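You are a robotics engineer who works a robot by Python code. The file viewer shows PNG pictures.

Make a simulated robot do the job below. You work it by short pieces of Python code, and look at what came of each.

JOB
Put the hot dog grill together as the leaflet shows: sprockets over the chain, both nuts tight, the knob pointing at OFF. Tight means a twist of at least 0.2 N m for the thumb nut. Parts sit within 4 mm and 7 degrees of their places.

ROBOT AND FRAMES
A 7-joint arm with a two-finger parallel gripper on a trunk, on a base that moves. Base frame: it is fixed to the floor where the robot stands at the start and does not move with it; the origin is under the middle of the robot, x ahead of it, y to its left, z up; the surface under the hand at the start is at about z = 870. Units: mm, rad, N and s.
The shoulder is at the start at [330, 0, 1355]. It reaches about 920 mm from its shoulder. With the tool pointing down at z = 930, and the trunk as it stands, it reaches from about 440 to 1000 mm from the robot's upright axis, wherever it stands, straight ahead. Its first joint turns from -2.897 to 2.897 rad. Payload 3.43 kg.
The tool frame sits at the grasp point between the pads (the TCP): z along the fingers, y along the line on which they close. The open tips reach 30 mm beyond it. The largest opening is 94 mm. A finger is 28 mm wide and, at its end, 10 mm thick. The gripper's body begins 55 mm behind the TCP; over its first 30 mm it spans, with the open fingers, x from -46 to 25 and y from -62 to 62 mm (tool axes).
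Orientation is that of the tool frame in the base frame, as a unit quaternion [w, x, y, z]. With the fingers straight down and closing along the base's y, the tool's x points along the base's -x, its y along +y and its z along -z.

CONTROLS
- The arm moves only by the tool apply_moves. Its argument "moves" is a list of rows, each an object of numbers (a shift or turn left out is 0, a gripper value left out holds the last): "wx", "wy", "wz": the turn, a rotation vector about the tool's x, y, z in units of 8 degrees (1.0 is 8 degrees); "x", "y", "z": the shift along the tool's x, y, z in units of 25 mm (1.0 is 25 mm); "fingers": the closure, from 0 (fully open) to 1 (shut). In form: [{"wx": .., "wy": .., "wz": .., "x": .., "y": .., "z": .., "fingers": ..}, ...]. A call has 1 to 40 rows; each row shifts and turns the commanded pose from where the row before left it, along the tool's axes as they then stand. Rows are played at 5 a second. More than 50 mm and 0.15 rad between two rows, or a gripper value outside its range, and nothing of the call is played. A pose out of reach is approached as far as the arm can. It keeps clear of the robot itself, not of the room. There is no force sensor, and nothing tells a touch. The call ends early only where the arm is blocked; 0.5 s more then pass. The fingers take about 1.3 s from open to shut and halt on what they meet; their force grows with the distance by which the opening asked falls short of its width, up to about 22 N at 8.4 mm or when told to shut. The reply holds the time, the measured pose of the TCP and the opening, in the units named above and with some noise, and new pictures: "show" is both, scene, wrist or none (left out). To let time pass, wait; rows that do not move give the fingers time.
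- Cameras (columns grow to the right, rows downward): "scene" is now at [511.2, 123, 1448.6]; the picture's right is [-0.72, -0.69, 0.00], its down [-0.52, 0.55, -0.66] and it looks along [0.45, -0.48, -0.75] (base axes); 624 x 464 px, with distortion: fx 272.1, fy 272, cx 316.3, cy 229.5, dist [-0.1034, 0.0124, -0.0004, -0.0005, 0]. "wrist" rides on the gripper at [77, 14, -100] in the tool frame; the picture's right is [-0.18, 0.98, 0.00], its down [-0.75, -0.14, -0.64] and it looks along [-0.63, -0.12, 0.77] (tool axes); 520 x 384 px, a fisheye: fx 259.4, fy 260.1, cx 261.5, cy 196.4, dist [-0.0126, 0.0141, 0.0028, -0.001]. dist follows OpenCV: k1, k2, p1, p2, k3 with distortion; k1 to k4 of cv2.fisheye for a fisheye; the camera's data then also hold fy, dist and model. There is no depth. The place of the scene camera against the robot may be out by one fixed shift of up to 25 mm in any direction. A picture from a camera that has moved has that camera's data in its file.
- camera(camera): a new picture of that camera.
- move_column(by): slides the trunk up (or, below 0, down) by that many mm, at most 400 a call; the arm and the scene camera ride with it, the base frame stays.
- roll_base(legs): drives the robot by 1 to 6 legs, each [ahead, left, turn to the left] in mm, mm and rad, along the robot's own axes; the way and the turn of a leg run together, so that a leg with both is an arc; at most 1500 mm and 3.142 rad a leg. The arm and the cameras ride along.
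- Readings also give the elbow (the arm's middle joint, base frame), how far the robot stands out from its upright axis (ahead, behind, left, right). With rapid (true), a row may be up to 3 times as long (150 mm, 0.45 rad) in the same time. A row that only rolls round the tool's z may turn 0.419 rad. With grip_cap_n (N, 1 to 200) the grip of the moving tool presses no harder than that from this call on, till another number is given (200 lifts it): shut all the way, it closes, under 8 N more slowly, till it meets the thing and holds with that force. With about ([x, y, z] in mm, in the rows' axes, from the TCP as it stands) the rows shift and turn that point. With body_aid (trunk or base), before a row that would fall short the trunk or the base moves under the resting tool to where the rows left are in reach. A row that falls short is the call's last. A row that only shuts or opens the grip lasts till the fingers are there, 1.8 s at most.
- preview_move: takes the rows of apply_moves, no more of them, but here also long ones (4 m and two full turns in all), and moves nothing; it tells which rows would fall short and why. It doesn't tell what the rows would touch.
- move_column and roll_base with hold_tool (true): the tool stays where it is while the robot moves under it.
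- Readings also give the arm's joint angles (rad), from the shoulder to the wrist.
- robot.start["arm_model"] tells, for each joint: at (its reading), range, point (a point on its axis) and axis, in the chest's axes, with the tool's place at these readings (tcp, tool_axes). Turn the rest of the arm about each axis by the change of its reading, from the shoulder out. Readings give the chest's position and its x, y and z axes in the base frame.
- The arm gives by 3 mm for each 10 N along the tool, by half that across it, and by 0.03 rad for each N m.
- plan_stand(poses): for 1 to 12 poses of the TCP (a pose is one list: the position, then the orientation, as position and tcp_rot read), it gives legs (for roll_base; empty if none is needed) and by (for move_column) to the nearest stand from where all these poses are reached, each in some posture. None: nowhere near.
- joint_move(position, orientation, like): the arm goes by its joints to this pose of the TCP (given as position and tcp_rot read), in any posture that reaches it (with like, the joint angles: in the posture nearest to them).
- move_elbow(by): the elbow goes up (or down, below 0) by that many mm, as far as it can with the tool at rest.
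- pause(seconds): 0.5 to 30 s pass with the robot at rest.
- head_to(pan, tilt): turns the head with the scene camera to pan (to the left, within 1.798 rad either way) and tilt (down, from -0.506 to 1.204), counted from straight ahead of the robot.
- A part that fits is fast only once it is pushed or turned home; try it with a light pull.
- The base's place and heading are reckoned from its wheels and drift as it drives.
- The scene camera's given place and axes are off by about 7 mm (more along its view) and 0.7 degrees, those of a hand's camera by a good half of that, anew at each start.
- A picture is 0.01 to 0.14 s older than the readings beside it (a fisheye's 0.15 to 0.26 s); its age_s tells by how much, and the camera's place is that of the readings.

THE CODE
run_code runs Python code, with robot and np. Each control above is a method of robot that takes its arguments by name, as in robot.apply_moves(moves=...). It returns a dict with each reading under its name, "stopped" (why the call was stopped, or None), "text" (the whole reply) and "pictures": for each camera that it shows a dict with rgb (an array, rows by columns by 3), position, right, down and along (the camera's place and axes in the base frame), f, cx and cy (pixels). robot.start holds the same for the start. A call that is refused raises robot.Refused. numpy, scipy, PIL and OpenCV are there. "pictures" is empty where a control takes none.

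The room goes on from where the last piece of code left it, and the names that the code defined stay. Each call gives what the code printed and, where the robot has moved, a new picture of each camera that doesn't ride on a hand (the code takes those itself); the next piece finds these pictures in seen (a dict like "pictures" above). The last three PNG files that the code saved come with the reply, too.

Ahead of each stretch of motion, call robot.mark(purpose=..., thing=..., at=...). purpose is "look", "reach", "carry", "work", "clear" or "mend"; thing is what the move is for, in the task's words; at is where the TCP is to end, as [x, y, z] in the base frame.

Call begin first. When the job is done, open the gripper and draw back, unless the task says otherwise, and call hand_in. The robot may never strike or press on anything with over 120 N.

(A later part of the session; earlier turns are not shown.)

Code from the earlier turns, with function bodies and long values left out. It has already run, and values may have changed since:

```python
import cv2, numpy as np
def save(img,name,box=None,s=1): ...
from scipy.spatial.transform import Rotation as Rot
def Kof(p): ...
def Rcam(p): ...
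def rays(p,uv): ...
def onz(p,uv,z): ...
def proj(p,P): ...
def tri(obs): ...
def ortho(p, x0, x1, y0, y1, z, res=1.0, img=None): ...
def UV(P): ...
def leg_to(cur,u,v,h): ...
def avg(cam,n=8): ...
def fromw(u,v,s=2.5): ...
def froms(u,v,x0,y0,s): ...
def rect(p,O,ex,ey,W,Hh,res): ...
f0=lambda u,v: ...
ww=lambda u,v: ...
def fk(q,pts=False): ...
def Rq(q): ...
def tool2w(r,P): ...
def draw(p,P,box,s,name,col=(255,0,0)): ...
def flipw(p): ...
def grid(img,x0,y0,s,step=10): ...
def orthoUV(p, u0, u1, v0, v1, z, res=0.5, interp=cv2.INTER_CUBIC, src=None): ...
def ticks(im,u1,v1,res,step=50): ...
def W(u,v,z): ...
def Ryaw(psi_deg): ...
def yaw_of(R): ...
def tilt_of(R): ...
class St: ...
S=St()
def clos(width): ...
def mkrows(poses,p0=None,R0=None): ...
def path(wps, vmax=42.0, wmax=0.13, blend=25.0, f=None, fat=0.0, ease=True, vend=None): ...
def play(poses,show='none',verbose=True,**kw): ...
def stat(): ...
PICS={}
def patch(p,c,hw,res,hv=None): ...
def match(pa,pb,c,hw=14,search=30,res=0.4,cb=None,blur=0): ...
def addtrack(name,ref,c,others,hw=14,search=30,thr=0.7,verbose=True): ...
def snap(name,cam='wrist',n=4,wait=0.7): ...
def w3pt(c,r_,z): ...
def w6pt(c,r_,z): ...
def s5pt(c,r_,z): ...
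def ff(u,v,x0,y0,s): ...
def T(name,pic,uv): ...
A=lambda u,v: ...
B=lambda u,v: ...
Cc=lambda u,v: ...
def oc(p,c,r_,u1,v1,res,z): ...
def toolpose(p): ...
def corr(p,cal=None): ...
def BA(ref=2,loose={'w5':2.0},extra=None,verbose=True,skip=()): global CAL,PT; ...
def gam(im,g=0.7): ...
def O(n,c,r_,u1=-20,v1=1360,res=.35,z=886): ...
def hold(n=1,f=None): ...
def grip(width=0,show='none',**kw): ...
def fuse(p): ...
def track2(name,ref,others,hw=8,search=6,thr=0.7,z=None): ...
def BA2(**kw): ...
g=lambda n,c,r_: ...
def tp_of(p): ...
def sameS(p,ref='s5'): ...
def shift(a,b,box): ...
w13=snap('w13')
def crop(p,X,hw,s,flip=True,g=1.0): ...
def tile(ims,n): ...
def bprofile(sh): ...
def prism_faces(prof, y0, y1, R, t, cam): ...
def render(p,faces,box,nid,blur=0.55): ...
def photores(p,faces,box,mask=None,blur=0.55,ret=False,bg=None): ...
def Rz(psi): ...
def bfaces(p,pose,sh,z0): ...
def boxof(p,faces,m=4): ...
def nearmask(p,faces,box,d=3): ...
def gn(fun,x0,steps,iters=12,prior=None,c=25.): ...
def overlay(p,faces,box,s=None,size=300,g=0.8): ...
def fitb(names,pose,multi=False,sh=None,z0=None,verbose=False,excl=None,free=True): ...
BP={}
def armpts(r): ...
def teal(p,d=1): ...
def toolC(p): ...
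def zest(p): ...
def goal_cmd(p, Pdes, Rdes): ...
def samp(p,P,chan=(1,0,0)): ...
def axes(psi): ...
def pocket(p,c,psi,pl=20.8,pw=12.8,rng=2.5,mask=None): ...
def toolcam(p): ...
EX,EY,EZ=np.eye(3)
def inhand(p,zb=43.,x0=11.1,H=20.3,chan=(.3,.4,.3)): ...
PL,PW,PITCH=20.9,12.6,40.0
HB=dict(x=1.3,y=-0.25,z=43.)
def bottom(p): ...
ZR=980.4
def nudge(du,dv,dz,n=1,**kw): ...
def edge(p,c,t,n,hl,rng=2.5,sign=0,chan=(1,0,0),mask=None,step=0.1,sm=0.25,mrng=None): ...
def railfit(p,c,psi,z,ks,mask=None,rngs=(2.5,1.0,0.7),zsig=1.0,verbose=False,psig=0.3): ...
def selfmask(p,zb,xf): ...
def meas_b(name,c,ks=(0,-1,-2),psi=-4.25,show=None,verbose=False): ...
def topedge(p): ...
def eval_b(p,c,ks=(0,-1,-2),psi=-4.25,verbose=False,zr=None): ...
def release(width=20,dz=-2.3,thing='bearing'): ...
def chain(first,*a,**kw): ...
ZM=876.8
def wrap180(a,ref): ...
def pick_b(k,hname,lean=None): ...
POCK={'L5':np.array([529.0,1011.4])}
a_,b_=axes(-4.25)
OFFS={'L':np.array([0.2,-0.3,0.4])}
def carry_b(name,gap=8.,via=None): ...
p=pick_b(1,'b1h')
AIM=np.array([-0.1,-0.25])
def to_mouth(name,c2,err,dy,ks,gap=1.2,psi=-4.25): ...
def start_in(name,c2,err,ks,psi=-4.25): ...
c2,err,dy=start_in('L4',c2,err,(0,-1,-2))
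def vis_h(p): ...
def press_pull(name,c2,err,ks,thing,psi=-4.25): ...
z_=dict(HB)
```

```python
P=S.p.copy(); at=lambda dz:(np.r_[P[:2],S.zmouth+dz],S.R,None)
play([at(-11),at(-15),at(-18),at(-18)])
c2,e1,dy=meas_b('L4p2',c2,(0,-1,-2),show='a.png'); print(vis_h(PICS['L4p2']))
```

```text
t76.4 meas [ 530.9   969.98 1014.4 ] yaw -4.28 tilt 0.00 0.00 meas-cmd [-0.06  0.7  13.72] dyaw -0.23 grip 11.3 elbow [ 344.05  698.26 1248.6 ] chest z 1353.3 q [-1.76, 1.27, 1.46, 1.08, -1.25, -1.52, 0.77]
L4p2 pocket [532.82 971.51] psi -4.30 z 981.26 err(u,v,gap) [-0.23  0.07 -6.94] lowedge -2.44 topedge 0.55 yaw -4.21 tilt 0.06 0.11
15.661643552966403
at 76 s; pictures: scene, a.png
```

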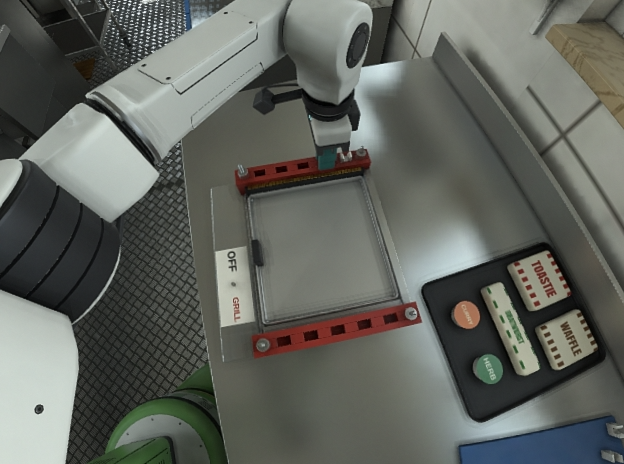

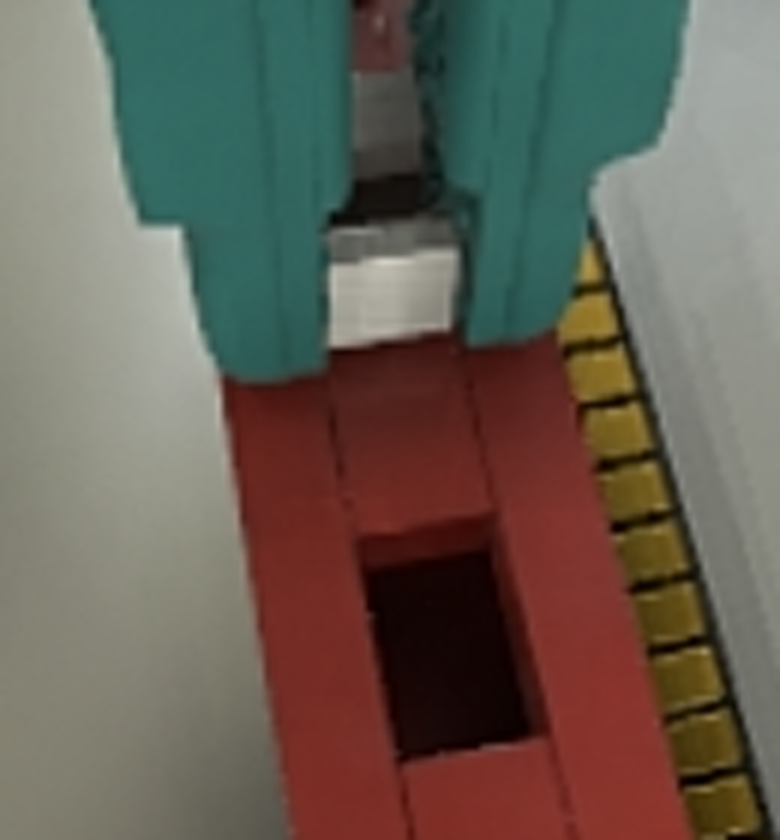

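```python
play([at(-12),at(-7)])
im=[]
for n,c in (('L5b',POCK['L5']),('L5d',POCK['L5']),('L5h',POCK['L5']),('L4a',POCK['L4']),('L4q',POCK['L4'])):
    pc=corr(PICS[n]); c_,ps,z2=railfit(PICS[n],c,-4.25,ZR,(-1,-2),None); a,b=axes(ps)
    zs=np.arange(-3,16,0.5); P=W(*c_,z2)+a*(-40+PL/2)+np.linspace(-3,3,15)[:,None,None]*b-zs[None,:,None]*EZ
    I=samp(pc,P.reshape(-1,3))[0].reshape(15,-1).mean(0); g=-np.gradient(I)
    k=np.where(zs>5)[0]; i=k[np.argmax(g[k])]; print(n,'floor edge at depth',zs[i]+0.5*0.5*(g[i-1]-g[i+1])/(g[i-1]-2*g[i]+g[i+1]),np.round(I[::2]))
# seam on the inner side of the right rail
pc=corr(w13); a,b=axes(-4.25)
O_=W(240.5,988,981)+b*15.9
ss=np.arange(-45,45,0.15); zs=np.arange(-25,30,0.15); P=O_+ss[None,:,None]*a-zs[:,None,None]*EZ
uv=proj(pc,P.reshape(-1,3)).astype(np.float32); im=gam(cv2.remap(pc['rgb'],uv[:,0].reshape(P.shape[:2]),uv[:,1].reshape(P.shape[:2]),cv2.INTER_CUBIC))
for z in range(-20,30,5): cv2.putText(im,'-%d'%z if z>=0 else '+%d'%-z,(0,int((z+25)/.15)+4),0,0.4,(255,255,0))
save(im,'a.png',None,2)
```

```text
t77.0 meas [ 530.86  969.89 1014.5 ] yaw -4.28 tilt 0.02 0.11 meas-cmd [-0.11  0.61  2.82] dyaw -0.23 grip 11.3 elbow [ 340.86  699.47 1245.4 ] chest z 1353.0 q [-1.77, 1.27, 1.46, 1.09, -1.25, -1.52, 0.76]
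L5b floor edge at depth 10.025591127574444 [126. 128. 125. 112.  91.  74.  67.  65.  65.  65.  63.  60.  52.  43.  33.  25.  21.  19.  19.]
L5d floor edge at depth 9.845903664827347 [122. 120. 114. 102.  84.  70.  65.  66.  66.  66.  65.  62.  54.  42.  30.  23.  21.  20.  19.]
L5h floor edge at depth 9.722921654582024 [117. 118. 114.  97.  77.  67.  67.  66.  65.  65.  63.  58.  49.  36.  26.  20.  19.  18.  18.]
L4a floor edge at depth 9.548199195414782 [124. 121. 111.  96.  80.  70.  69.  70.  70.  70.  69.  65.  55.  42.  31.  25.  23.  22.  21.]
L4q floor edge at depth 9.599762178957462 [113. 113. 106.  94.  79.  69.  67.  67.  67.  67.  65.  62.  53.  40.  30.  24.  22.  22.  21.]
at 77 s; pictures: scene, a.png
```

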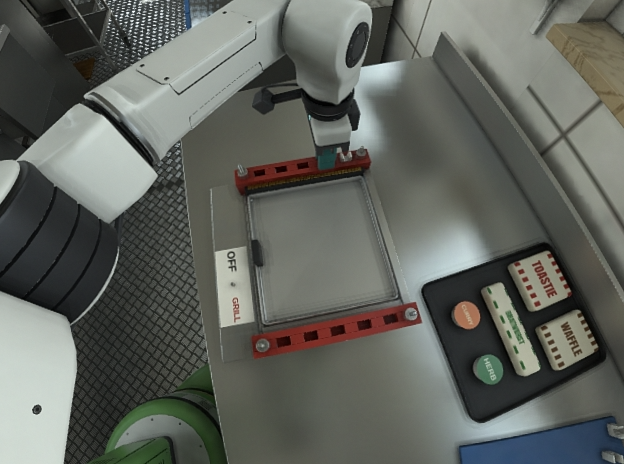

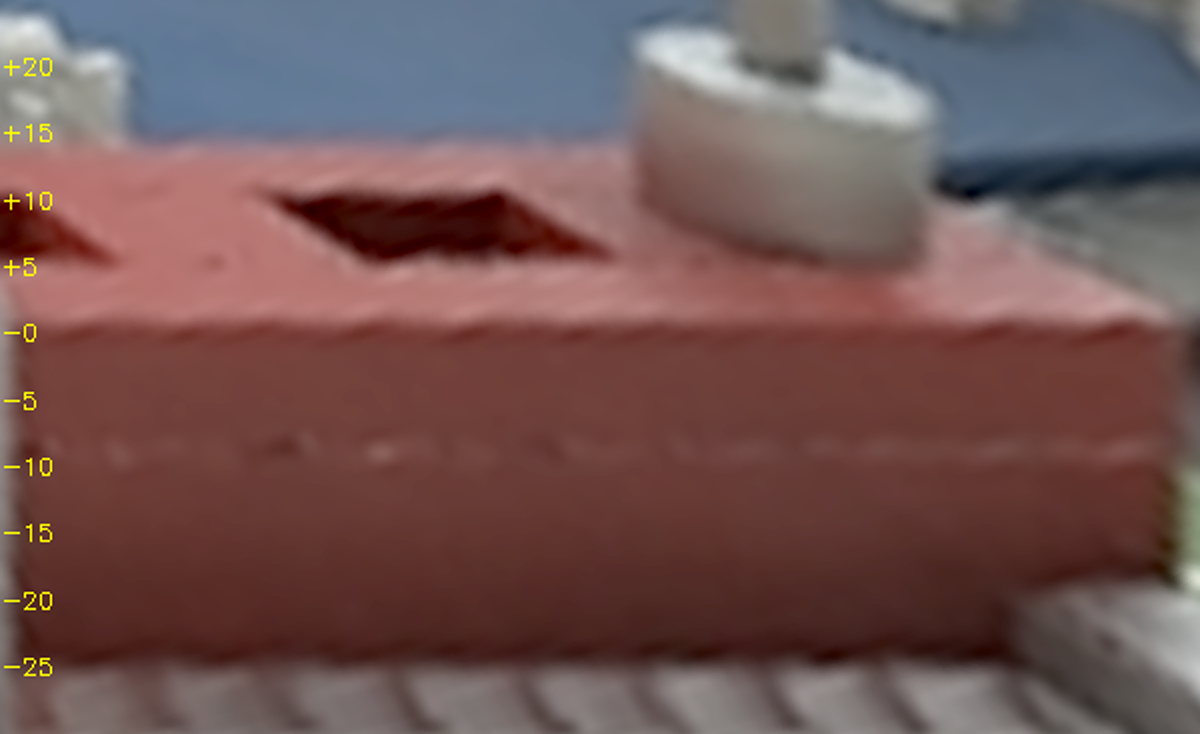

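```python
robot.mark(purpose='mend',thing='bearing 2',at=list(S.p+[0,0,2]))
play([(S.p.copy(),S.R,clos(17))],verbose=False)
play([at(-4),at(-2.2),(at(-2.2)[0],S.R,1.0)],verbose=False)
grip(0)
HB['z']=44.8
p=snap('L4r',wait=0.4); eval_b(p,c2); print(vis_h(p))
play([at(-6),at(-9.5),at(-12.5),at(-12.5)])
c2,e1,dy=meas_b('L4p3',c2,(0,-1,-2),show='a.png'); print(vis_h(PICS['L4p3']))
```

```text
Traceback (most recent call last):
  File "code54", line 4, in <module>
    play([at(-4),at(-2.2),(at(-2.2)[0],S.R,1.0)],verbose=False)
          ~~^^^^
  File "code52", line 2, in <lambda>
    P=S.p.copy(); at=lambda dz:(np.r_[P[:2],S.zmouth+dz],S.R,None)
                                ~~~~~^^^^^^^^^^^^^^^^^^^
ValueError: all the input arrays must have same number of dimensions, but the array at index 0 has 3 dimension(s) and the array at index 1 has 1 dimension(s)
at 78 s; pictures: scene
```

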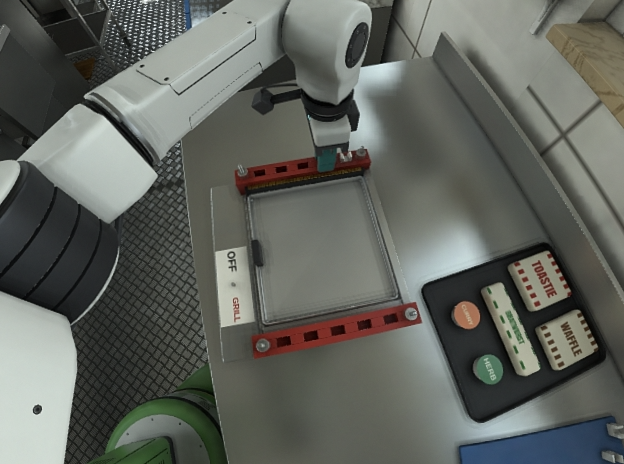

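```python
def zat(dz,f=None): return (np.r_[S.p[:2],S.zmouth+dz],S.R,f)
play([zat(-4),zat(-2.2)],verbose=False)
grip(0)
HB['z']=44.8
p=snap('L4r',wait=0.4); eval_b(p,c2); print(vis_h(p)); save(flipw(p),'b.png',(200,190,330,330),6)
play([zat(-6),zat(-9.5),zat(-12.5),zat(-12.5)])
c2,e1,dy=meas_b('L4p3',c2,(0,-1,-2),show='a.png'); print(vis_h(PICS['L4p3']))
```

```text
t79.4 meas [ 530.16  968.22 1020.  ] yaw -4.28 tilt -0.16 -0.20 meas-cmd [-0.8  -1.06  3.52] dyaw -0.23 grip 11.4 elbow [ 344.3  695.8 1246.9] chest z 1354.6 q [-1.77, 1.27, 1.46, 1.09, -1.25, -1.53, 0.77]
L4r pocket [532.04 971.15] psi -4.27 z 982.29 err(u,v,gap) [-0.25 -2.01 -7.65] lowedge -4.81 topedge -1.23 yaw -4.25 tilt -0.16 -0.14
12.78915722034871
t80.3 meas [ 530.7   968.41 1019.  ] yaw -4.28 tilt -0.02 -0.11 meas-cmd [-0.27 -0.87 12.82] dyaw -0.23 grip 11.3 elbow [ 343.98  696.74 1254.4 ] chest z 1353.3 q [-1.76, 1.28, 1.48, 1.08, -1.27, -1.52, 0.76]
L4p3 pocket [530.93 971.08] psi -4.22 z 980.62 err(u,v,gap) [-0.13 -1.35 -8.11] lowedge -4.37 topedge -1.26 yaw -4.18 tilt -0.09 -0.07
13.531569846346962
at 80 s; pictures: scene, b.png, a.png
```

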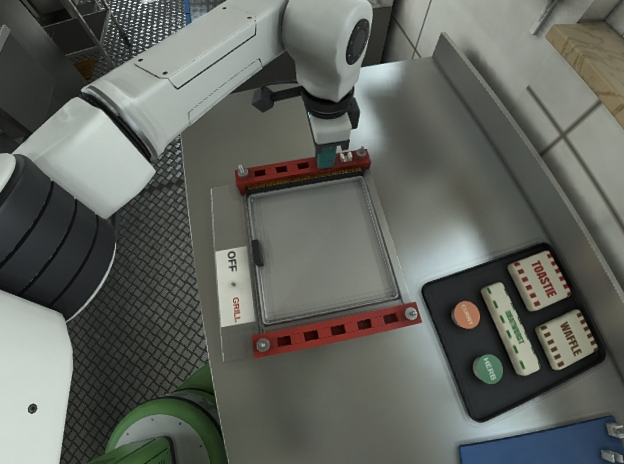

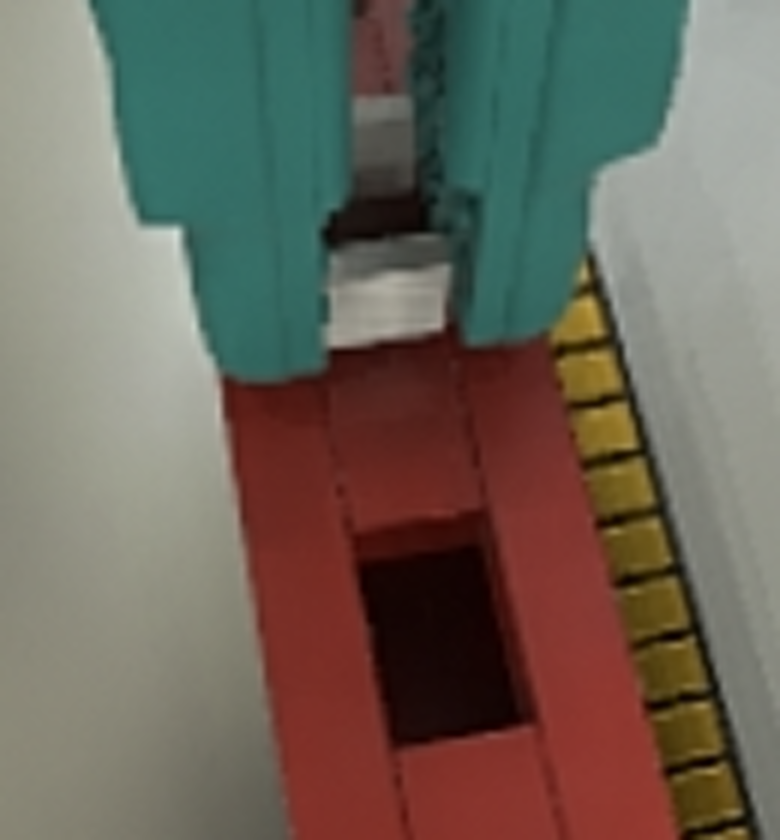

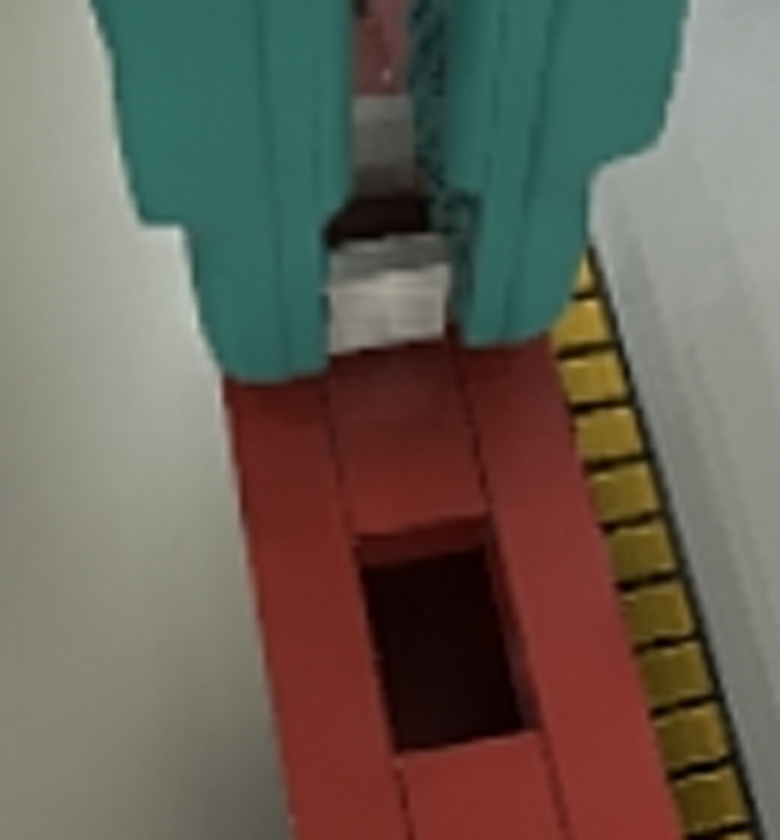

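```python
robot.mark(purpose='work',thing='bearing 2',at=list(S.p+[0,0,8]))
play([zat(-7),zat(-2.5),zat(0.5)])
c2,e1,dy=meas_b('L4q3',c2,(0,-1,-2),show='a.png'); print(vis_h(PICS['L4q3']))
```

```text
t81.2 meas [ 531.5   968.91 1019.8 ] yaw -4.28 tilt -0.06 -0.34 meas-cmd [ 0.53 -0.37  0.62] dyaw -0.23 grip 11.3 elbow [ 343.98  696.74 1254.4 ] chest z 1353.9 q [-1.76, 1.29, 1.47, 1.08, -1.27, -1.53, 0.76]
L4q3 pocket [531.4  971.73] psi -4.30 z 983.51 err(u,v,gap) [-0.   -1.33 -7.35] lowedge -4.01 topedge -1.43 yaw -4.33 tilt -0.17 -0.43
14.51328586041926
at 81 s; pictures: scene, a.png
```

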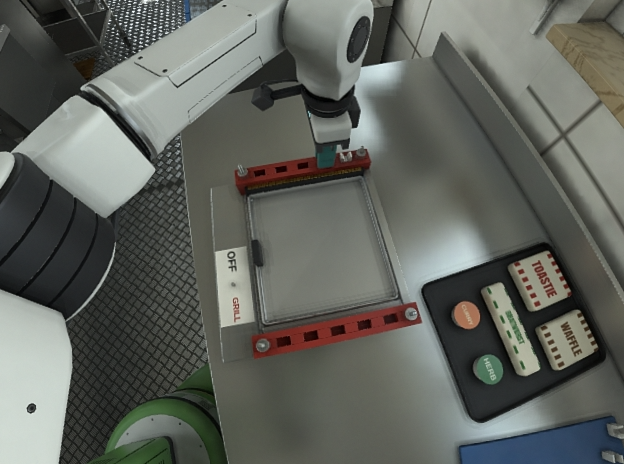

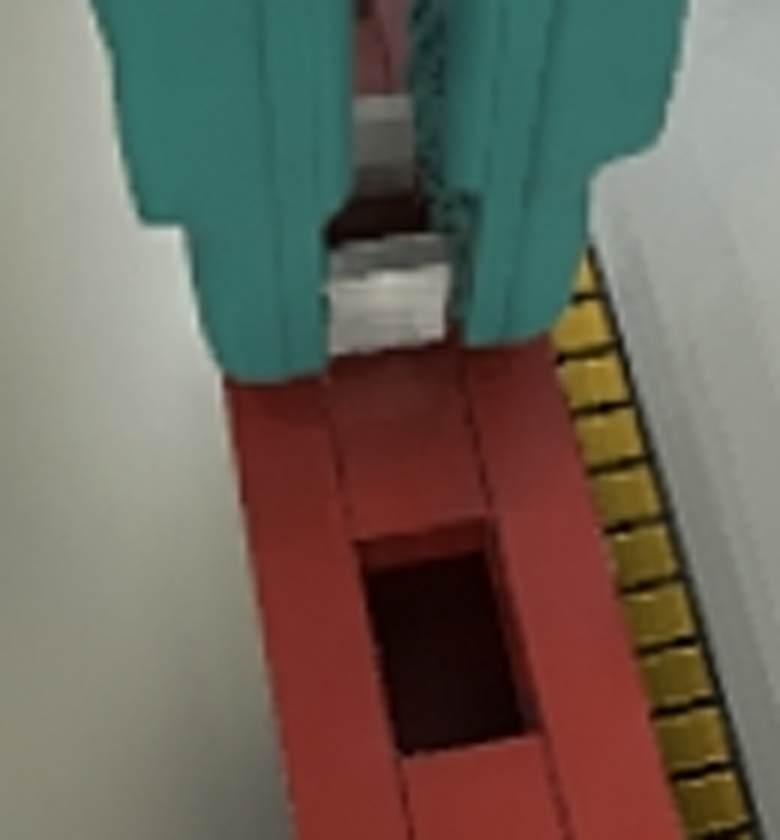

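```python
play([zat(2),zat(3.5)])
c2,e1,dy=meas_b('L4q4',c2,(0,-1,-2),show='a.png'); print(vis_h(PICS['L4q4']))
```

```text
t82.0 meas [ 530.79  968.59 1022.9 ] yaw -4.17 tilt -0.16 -0.20 meas-cmd [-0.18 -0.69  0.72] dyaw -0.12 grip 11.3 elbow [ 347.01  694.05 1254.  ] chest z 1354.1 q [-1.77, 1.29, 1.47, 1.09, -1.27, -1.53, 0.76]
L4q4 pocket [531.94 971.51] psi -4.21 z 981.82 err(u,v,gap) [-0.23 -1.3  -2.95] lowedge -1.84 topedge -1.37 yaw -4.24 tilt -0.15 -0.27
18.326103930920333
at 82 s; pictures: scene, a.png
```

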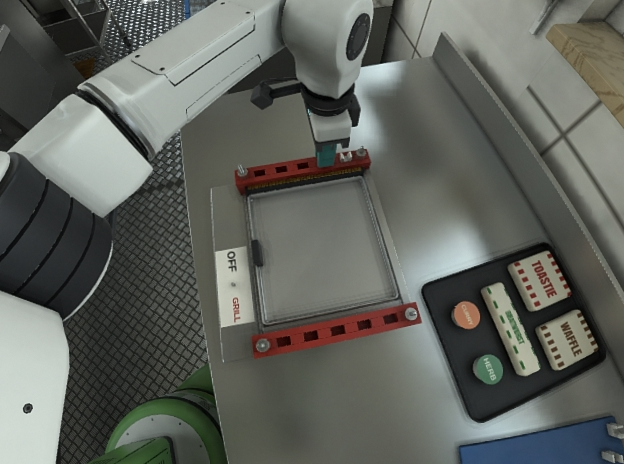

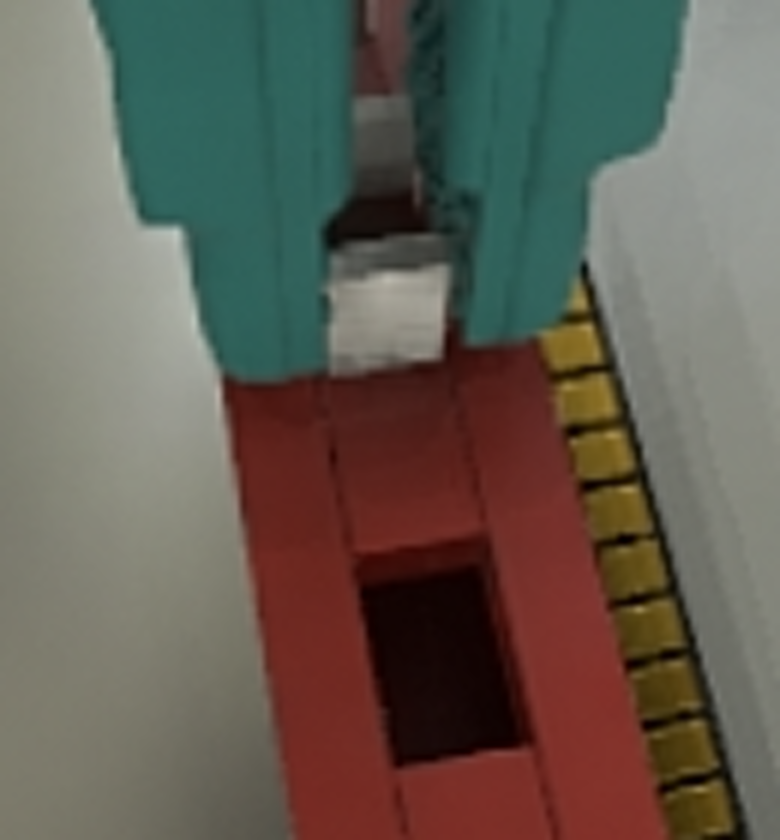

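```python
play([zat(-1),zat(-5),zat(-9),zat(-12),zat(-12)])
c2,e1,dy=meas_b('L4p4',c2,(0,-1,-2)); print(vis_h(PICS['L4p4']))
play([zat(-7),zat(-3)],verbose=False)
play([zat(-3,1.0),zat(-3),zat(-3),zat(0),zat(3)],grip_cap_n=2)
c2,e1,dy=meas_b('L4q5',c2,(0,-1,-2),show='a.png'); print(vis_h(PICS['L4q5']))
```

```text
t83.1 meas [ 531.98  969.45 1018.2 ] yaw -4.17 tilt 0.06 0.34 meas-cmd [ 1.02  0.17 11.52] dyaw -0.12 grip 11.3 elbow [ 341.11  700.46 1254.3 ] chest z 1355.0 q [-1.77, 1.28, 1.47, 1.09, -1.26, -1.52, 0.77]
L4p4 pocket [531.86 971.42] psi -4.31 z 981.98 err(u,v,gap) [ 0.   -1.08 -7.9 ] lowedge -4.12 topedge -1.54 yaw -4.24 tilt 0.08 0.32
14.311051412671794
t85.3 meas [ 530.69  968.86 1024.1 ] yaw -4.28 tilt -0.11 0.02 meas-cmd [-0.27 -0.43  2.42] dyaw -0.23 grip 11.8 elbow [ 344.32  694.46 1251.2 ] chest z 1353.4 q [-1.77, 1.28, 1.46, 1.09, -1.26, -1.53, 0.76]
L4q5 pocket [530.97 970.94] psi -4.27 z 983.03 err(u,v,gap) [-0.35 -1.03 -4.36] lowedge -2.28 topedge -1.38 yaw -4.23 tilt -0.01 -0.01
17.6256547424942
at 85 s; pictures: scene, a.png
```

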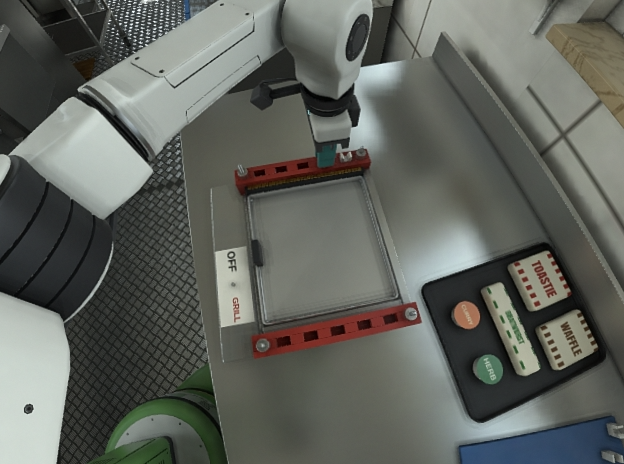

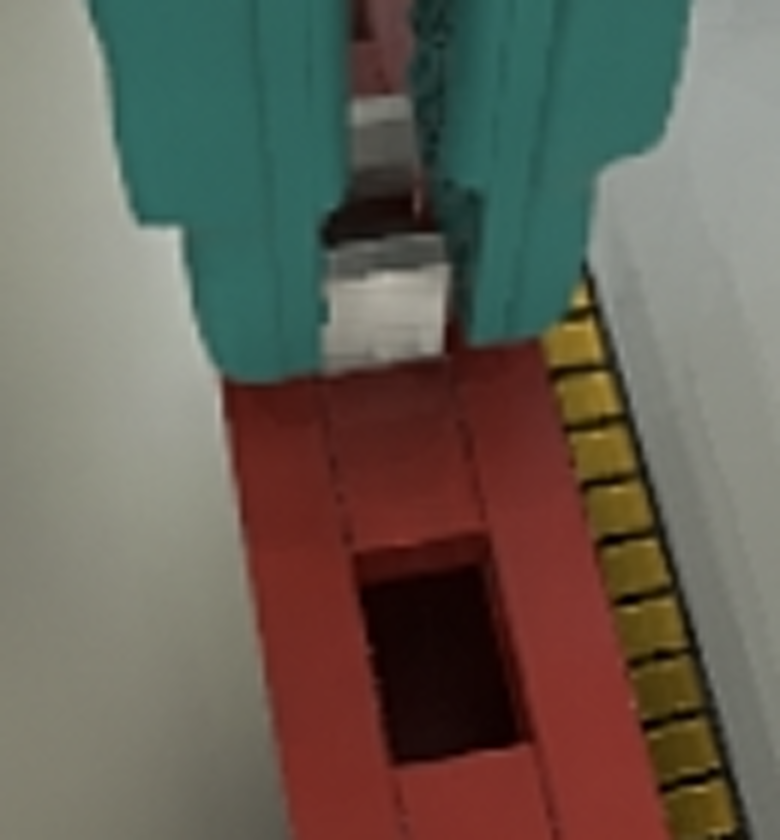

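```python
play([zat(-1,1.0),zat(-4),zat(-6)],grip_cap_n=200)
c2,e1,dy=meas_b('L4p5',c2,(0,-1,-2)); print(vis_h(PICS['L4p5']))
play(release(dz=2,thing='bearing 2'),verbose=False); print(S.r['grip_width'])
def reach_b(k,psi,thing,R=None,zh=946):
    tg=BP[k][:2]; R=Ryaw(psi) if R is None else R
    Ph=W(tg[0],tg[1],ZM)-R[:,2]*(zh-ZM); t=UV(Ph)[0]
    robot.mark(purpose='reach',thing=thing,at=list(W(tg[0],tg[1],ZM)-R[:,2]*45))
    c=UV(S.p)[0]; d=t[:2]-c[:2]; L=np.linalg.norm(d); e=d/L
    rv=Rot.from_matrix(S.R.T@R).as_rotvec(); R0=S.R; lerp=lambda f: R0@Rot.from_rotvec(rv*f).as_matrix()
    f1=np.clip((c[0]-170)/max(c[0]-t[0],1),0.15,0.8)
    wps=[(W(c[0],c[1],1078),S.R),(W(*(c[:2]+d*f1),1080),lerp(min(1,f1*1.15))),(W(*(t[:2]-e*10),995),R),(Ph,R)]
    play(path(wps,blend=30,vend=10))
    p=snap('b%dh'%k); save(flipw(p),'a.png',None,2); return p
p=reach_b(3,-21.4,'bearing 3')
x,e,im=fitb(['b3h'],BP[3],excl=teal); print(x,e)
x,e,im2=fitb(['b3h'],BP[4],excl=teal); print(x,e)
save(tile([cv2.resize(i[0],None,fx=3,fy=3) for i in (im,im2)],2),'b.png')
```

```text
t86.1 meas [ 530.41  969.66 1019.5 ] yaw -4.28 tilt 0.02 0.11 meas-cmd [-0.55  0.38  6.82] dyaw -0.23 grip 11.2 elbow [ 342.32  696.76 1249.4 ] chest z 1353.6 q [-1.77, 1.27, 1.46, 1.09, -1.26, -1.52, 0.76]
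L4p5 pocket [531.11 970.93] psi -4.27 z 981.44 err(u,v,gap) [ 0.05 -1.06 -7.69] lowedge -4.03 topedge -1.39 yaw -4.19 tilt 0.20 0.18
14.41493034139274
20.3
t92.0 meas [-118.39 1317.86  945.6 ] yaw -21.44 tilt 0.00 0.00 meas-cmd [-2.47 -1.89 -0.4 ] dyaw -0.04 grip 20.3 elbow [  79.61 1060.93 1210.1 ] chest z 1356.0 q [-0.39, 1.15, 1.43, 0.95, -1.15, -1.44, -0.19]
[-114.44 1320.59  -21.1 ] 10.064405733893876
[-146.36 1323.15  -15.33] 5.999304553336258
at 92 s; pictures: scene, a.png, b.png
```

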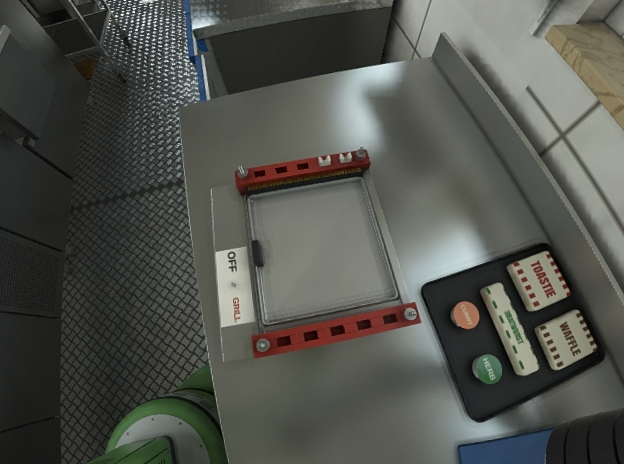

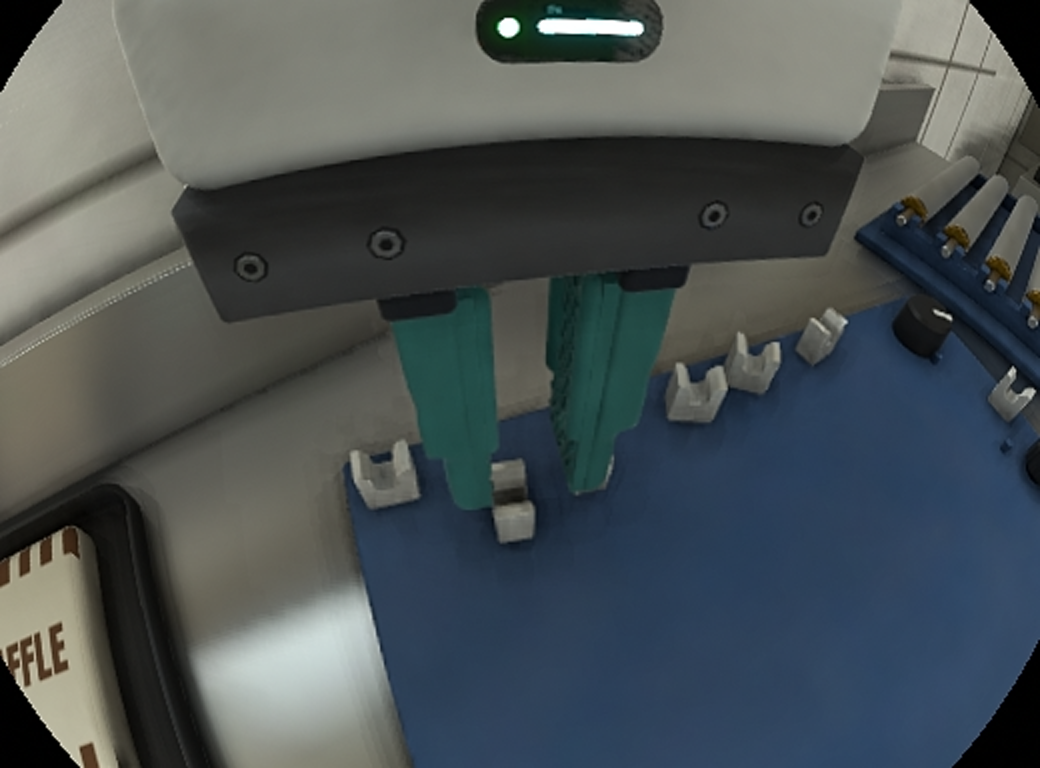

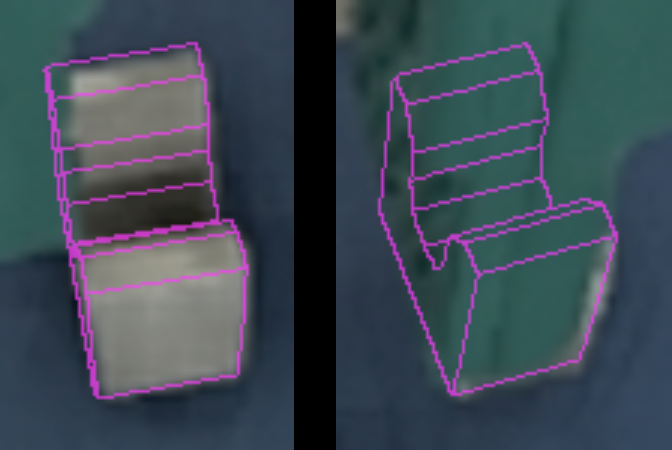

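```python
for k in (2,5,6,7):
    x,e,im=fitb(['b3h'],BP[k],excl=teal); print(k,x,BP[k],round(e,1))
    if np.hypot(*(x[:2]-BP[k][:2]))<6: BP[k]=np.r_[(x[:2]+BP[k][:2])/2,wrap180(x[2],BP[k][2])]
def pick_b(k,hname,zg=44.5):
    p=PICS[hname]; x,e,im=fitb([hname],BP[k],excl=teal); pt,Rt=toolC(p)
    print('fit',x,'was',BP[k],'rms %.1f'%e)
    if np.hypot(*(x[:2]-BP[k][:2]))>6 or abs(wrap180(x[2],BP[k][2])-BP[k][2])>10: save(cv2.resize(im[0],None,fx=3,fy=3),'fit.png'); raise RuntimeError('fit off')
    psi=wrap180(x[2],yaw_of(Rt)); Rc=Rot.from_euler('z',np.radians(psi-yaw_of(Rt))).as_matrix()@S.R
    ptz=pt.copy(); ptz[2]=zest(p)
    Pc=S.p+(W(x[0],x[1],ZM+14)-Rc[:,2]*(zg-14)-ptz); mid=Pc-Rc[:,2]*13
    play(path([(mid,Rc),(Pc,Rc)],vmax=10,blend=0,vend=4)+[],verbose=False)
    grip(0)
    p=snap('b%dc'%k,wait=0.4); pt,Rt=toolC(p)
    HB['z']=float((zest(p)-ZM)/-Rt[2,2]); e=edge(toolcam(p),np.array([10,0,HB['z']]),EY,EX,3.5,4,-1,(1,0,0)); HB['x']=float(e[0]); HB['y']=-0.25
    print('in hand',HB,'z pic/read/cmd',pt[2],p['r']['position'][2],S.p[2],'top',topedge(p))
    if not 10.8<S.r['grip_width']<12.6: raise RuntimeError('grip width')
    return p
p=pick_b(3,'b3h'); save(flipw(p),'a.png',(170,130,350,290),4)
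robot.mark(purpose='carry',thing='bearing 3',at=list(W(*POCK['L3'],1016)))
carry_b('L3')
c2,err,dy=meas_b('L3a',POCK['L3'],show='b.png',verbose=True)
```

```text
2 [ -82.73 1351.03   75.41] [ -83.35 1350.77   76.9 ] 10.7
5 [-199.81 1321.2    52.72] [-201.71 1320.19   52.41] 10.7
6 [-233.57 1318.89   39.7 ] [-237.37 1316.96   44.68] 14.1
7 [-281.7  1310.25   88.23] [-284.76 1309.34   87.57] 11.6
fit [-114.44 1320.59  -21.1 ] was [-115.92 1319.74  -21.35] rms 10.1
t94.4 meas [-114.26 1320.86  922.5 ] yaw -21.18 tilt 0.00 0.11 meas-cmd [-1.53 -1.44  1.09] dyaw -0.17 grip 11.0 elbow [  73.31 1056.65 1201.8 ] chest z 1356.0 q [-0.37, 1.12, 1.42, 0.89, -1.13, -1.4, -0.16]
in hand {'x': -0.5225732084363859, 'y': -0.25, 'z': 45.739049728180376} z pic/read/cmd 922.5777571532651 922.5 921.4101414114527 top 0.031835768371802686
t99.8 meas [ 534.76  930.   1037.  ] yaw -4.28 tilt 0.13 0.09 meas-cmd [-0.26 -1.42  3.26] dyaw -0.23 grip 11.0 elbow [ 342.13  661.74 1257.3 ] chest z 1353.7 q [-1.87, 1.29, 1.46, 1.17, -1.27, -1.56, 0.78]
[(0, 'near', -0.17), (-1, 'near', 0.19), (-1, 'far', 0.03), (-1, 'right', -0.22), (-1, 'left', 0.19), (-2, 'far', -0.03), (-2, 'right', -0.16), (-2, 'left', 0.18)]
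L3a pocket [534.33 931.25] psi -4.27 z 980.20 err(u,v,gap) [ 0.13 -1.21 11.45] lowedge -0.07 topedge -0.01 yaw -4.37 tilt 0.14 0.05
at 100 s; pictures: scene, a.png, b.png
```

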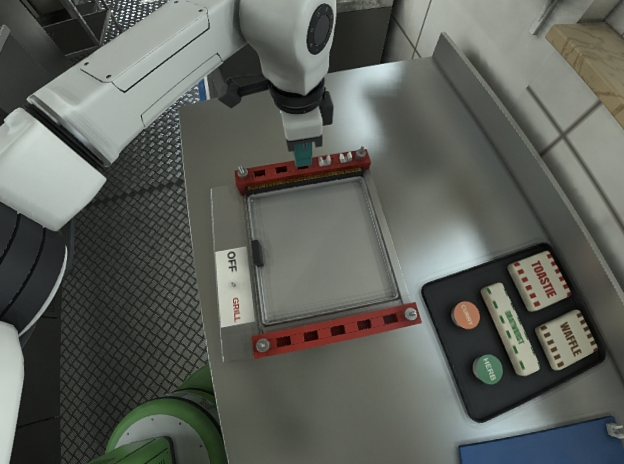

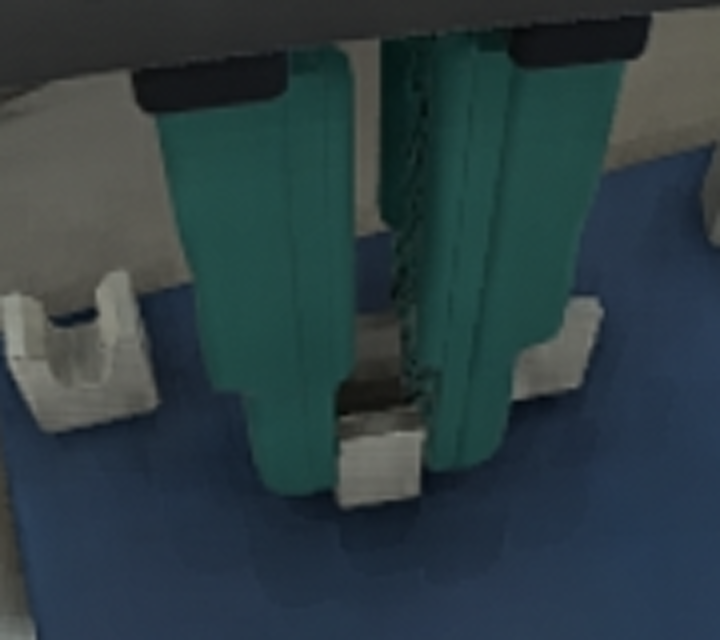

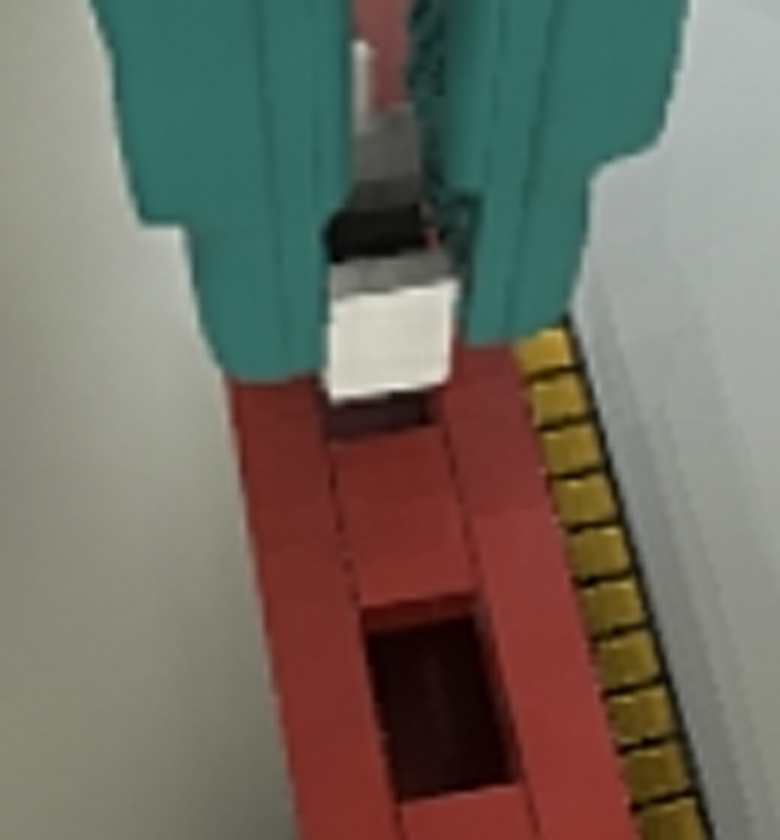

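```python
AIM=np.array([-0.1,-0.1])
c2,err,dy=to_mouth('L3',c2,err,dy,(0,-1,-2),gap=1.8)
c2,err,dy=start_in('L3',c2,err,(0,-1,-2))
```

```text
L3m0 pocket [534.25 931.5 ] psi -4.24 z 979.87 err(u,v,gap) [-0.04  0.51 -0.47] lowedge -0.06 topedge -0.03 yaw -4.35 tilt 0.06 0.06
L3i pocket [532.99 931.14] psi -4.20 z 981.01 err(u,v,gap) [-0.31  0.13 -5.08] lowedge -1.24 topedge -0.08 yaw -4.34 tilt -0.05 0.06
at 101 s; pictures: scene, a.png, b.png
```

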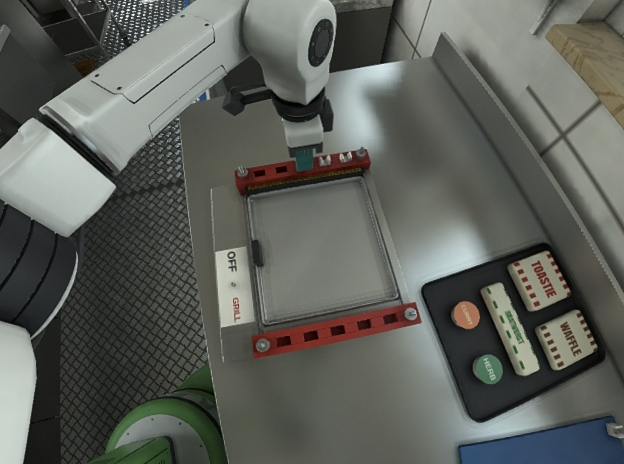

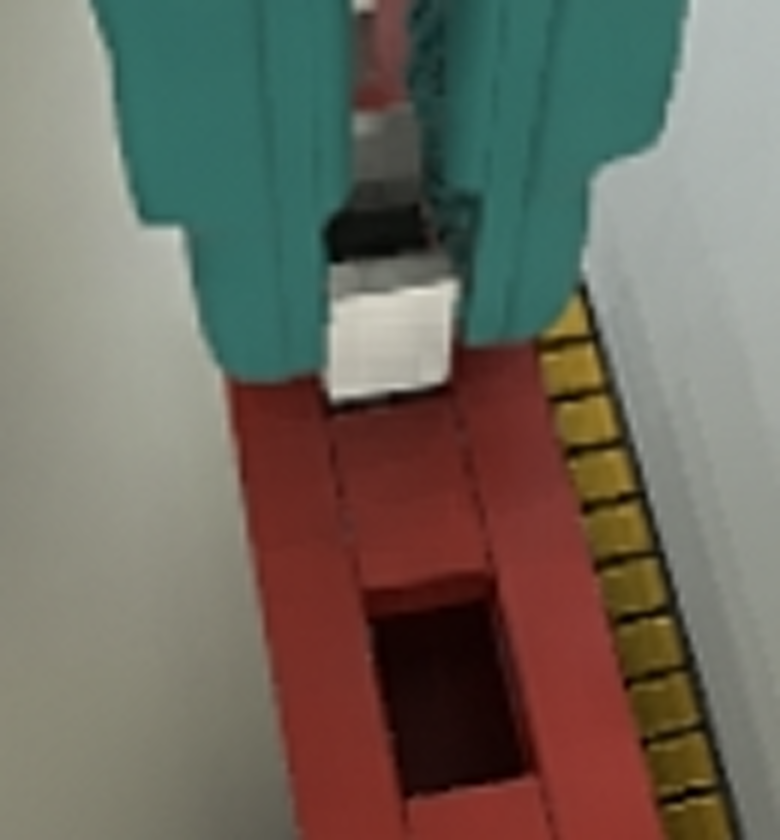

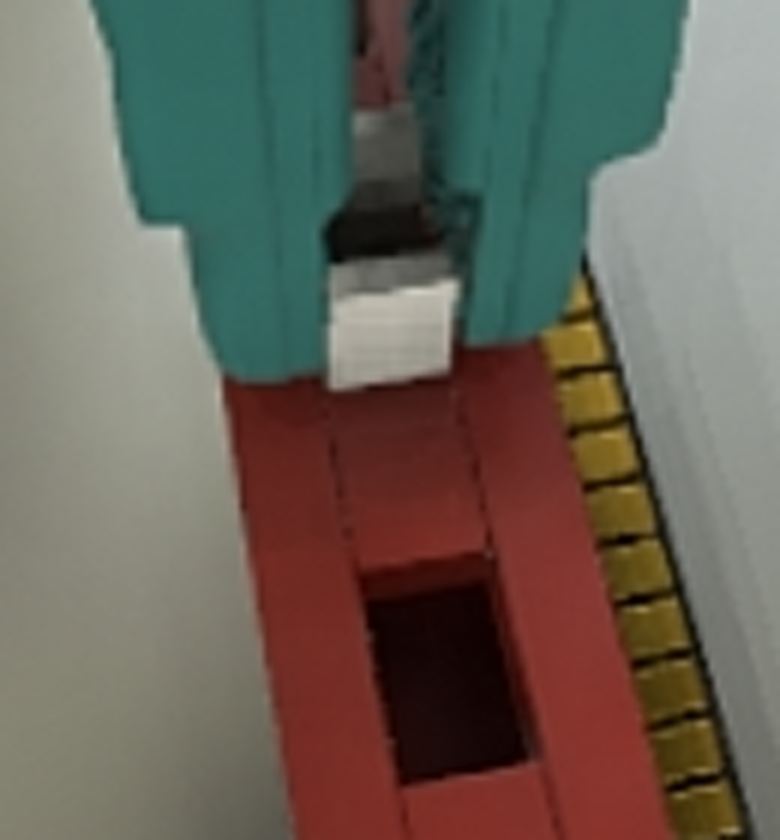

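```python
robot.mark(purpose='work',thing='bearing 3',at=list(S.p+[0,0,-5]))
play([zat(-8),zat(-13),zat(-17),zat(-17)])
c2,e1,dy=meas_b('L3p',c2,(0,-1,-2),show='b.png'); print(vis_h(PICS['L3p']))
play([zat(-12),zat(-9)],verbose=False)
play([zat(-9,1.0),zat(-9),zat(-9),zat(-6),zat(-3.5)],grip_cap_n=2)
c2,e1,dy=meas_b('L3q',c2,(0,-1,-2),show='a.png'); print(vis_h(PICS['L3q']))
```

```text
t102.4 meas [ 534.08  930.66 1017.8 ] yaw -4.28 tilt 0.29 0.29 meas-cmd [-0.65 -1.25 10.24] dyaw -0.23 grip 11.0 elbow [ 337.16  665.93 1243.  ] chest z 1355.0 q [-1.86, 1.26, 1.47, 1.15, -1.25, -1.53, 0.8]
L3p pocket [534.86 931.46] psi -4.27 z 980.88 err(u,v,gap) [  0.3    0.25 -10.49] lowedge -4.1 topedge -0.05 yaw -4.37 tilt 0.20 0.24
12.753864632057947
t104.8 meas [ 533.13  931.68 1022.7 ] yaw -4.28 tilt 0.13 0.09 meas-cmd [-1.6  -0.23  1.64] dyaw -0.23 grip 12.0 elbow [ 336.13  662.87 1250.8 ] chest z 1355.7 q [-1.86, 1.27, 1.46, 1.16, -1.25, -1.54, 0.79]
L3q pocket [535.54 931.35] psi -4.31 z 984.42 err(u,v,gap) [-0.16  0.37 -7.55] lowedge -2.29 topedge -0.12 yaw -4.38 tilt 0.10 0.12
16.37192390449343
at 105 s; pictures: scene, b.png, a.png
```

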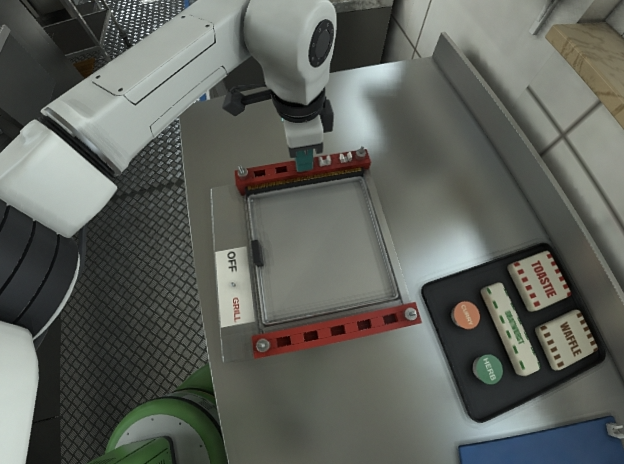

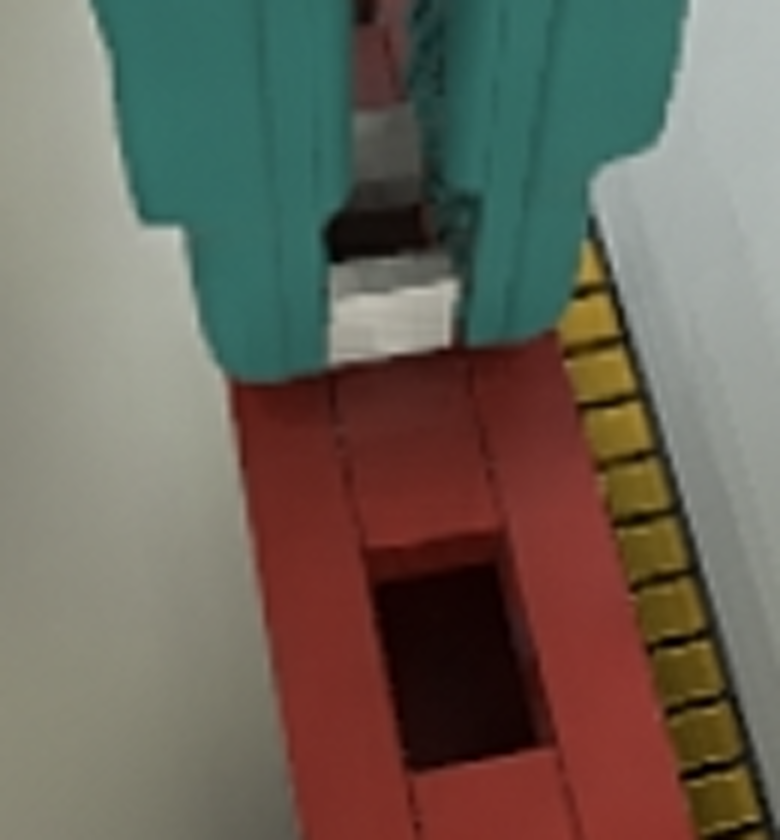

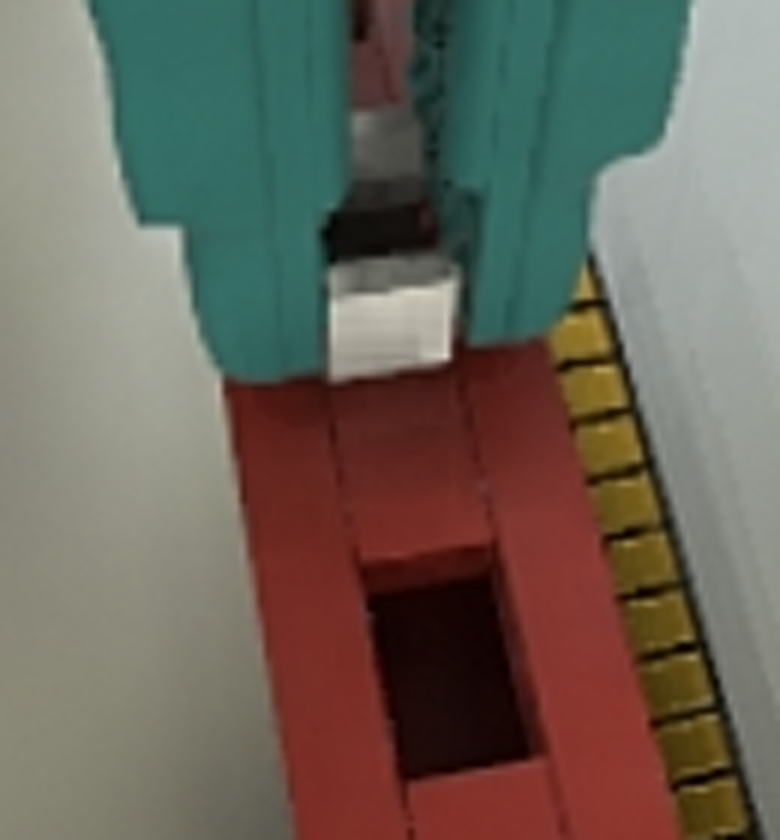

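```python
play([zat(-8,1.0),zat(-12)],grip_cap_n=200)
c2,e1,dy=meas_b('L3r',c2,(0,-1,-2)); print(vis_h(PICS['L3r']))
play(release(dz=1.5,thing='bearing 3'),verbose=False); print(S.r['grip_width'])
BP[4]=np.array([-147,1322.5,-20.2])
p=reach_b(4,-20.2,'bearing 4')
p=pick_b(4,'b4h',zg=44); save(flipw(p),'a.png',(170,130,350,290),4)
robot.mark(purpose='carry',thing='bearing 4',at=list(W(*POCK['L2'],1016)))
OFFS['L']=np.array([0.2,-0.3,1.8])
carry_b('L2')
c2,err,dy=meas_b('L2a',POCK['L2'],(0,-1),show='b.png',verbose=True)
save(flipw(PICS['L2a']),'c.png',None,2)
```

```text
t105.7 meas [ 534.53  930.66 1017.9 ] yaw -4.28 tilt 0.25 0.07 meas-cmd [-0.2  -1.24  5.34] dyaw -0.23 grip 11.2 elbow [ 339.54  664.88 1244.5 ] chest z 1355.9 q [-1.86, 1.26, 1.46, 1.15, -1.24, -1.54, 0.8]
L3r pocket [535.21 932.25] psi -4.33 z 981.31 err(u,v,gap) [  0.32   0.52 -10.41] lowedge -3.82 topedge -0.13 yaw -4.39 tilt 0.28 0.05
13.322476356010874
20.6
t112.0 meas [-147.44 1319.82  948.2 ] yaw -20.31 tilt 0.11 -0.12 meas-cmd [-0.44 -2.68  2.2 ] dyaw -0.11 grip 20.5 elbow [  57.58 1066.6  1206.  ] chest z 1356.1 q [-0.31, 1.14, 1.37, 0.91, -1.11, -1.46, -0.23]
fit [-147.07 1323.02  -20.66] was [-147.  1322.5  -20.2] rms 9.8
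t114.2 meas [-148.55 1322.8   920.2 ] yaw -20.82 tilt 0.11 -0.12 meas-cmd [-2.14 -2.68  1.01] dyaw -0.30 grip 11.6 elbow [  45.8  1064.09 1196.  ] chest z 1356.1 q [-0.27, 1.11, 1.36, 0.82, -1.1, -1.4, -0.18]
in hand {'x': 0.7571655131876263, 'y': -0.25, 'z': 43.03496590183925} z pic/read/cmd 919.4698529590343 920.2 919.191391254692 top 0.2689534455537608
t120.0 meas [ 538.08  893.5  1032.2 ] yaw -4.17 tilt 0.00 0.00 meas-cmd [0.19 0.7  2.57] dyaw -0.12 grip 11.4 elbow [ 334.93  637.23 1259.5 ] chest z 1356.4 q [-1.95, 1.29, 1.49, 1.2, -1.28, -1.54, 0.83]
[(0, 'near', -0.09), (-1, 'near', 0.08), (-1, 'far', 0.01), (-1, 'right', -0.18), (-1, 'left', 0.18)]
L2a pocket [537.93 891.42] psi -4.25 z 979.55 err(u,v,gap) [0.92 1.05 9.52] lowedge 1.2 topedge 2.63 yaw -4.19 tilt 0.05 0.12
at 120 s; pictures: scene, a.png, b.png, c.png
```

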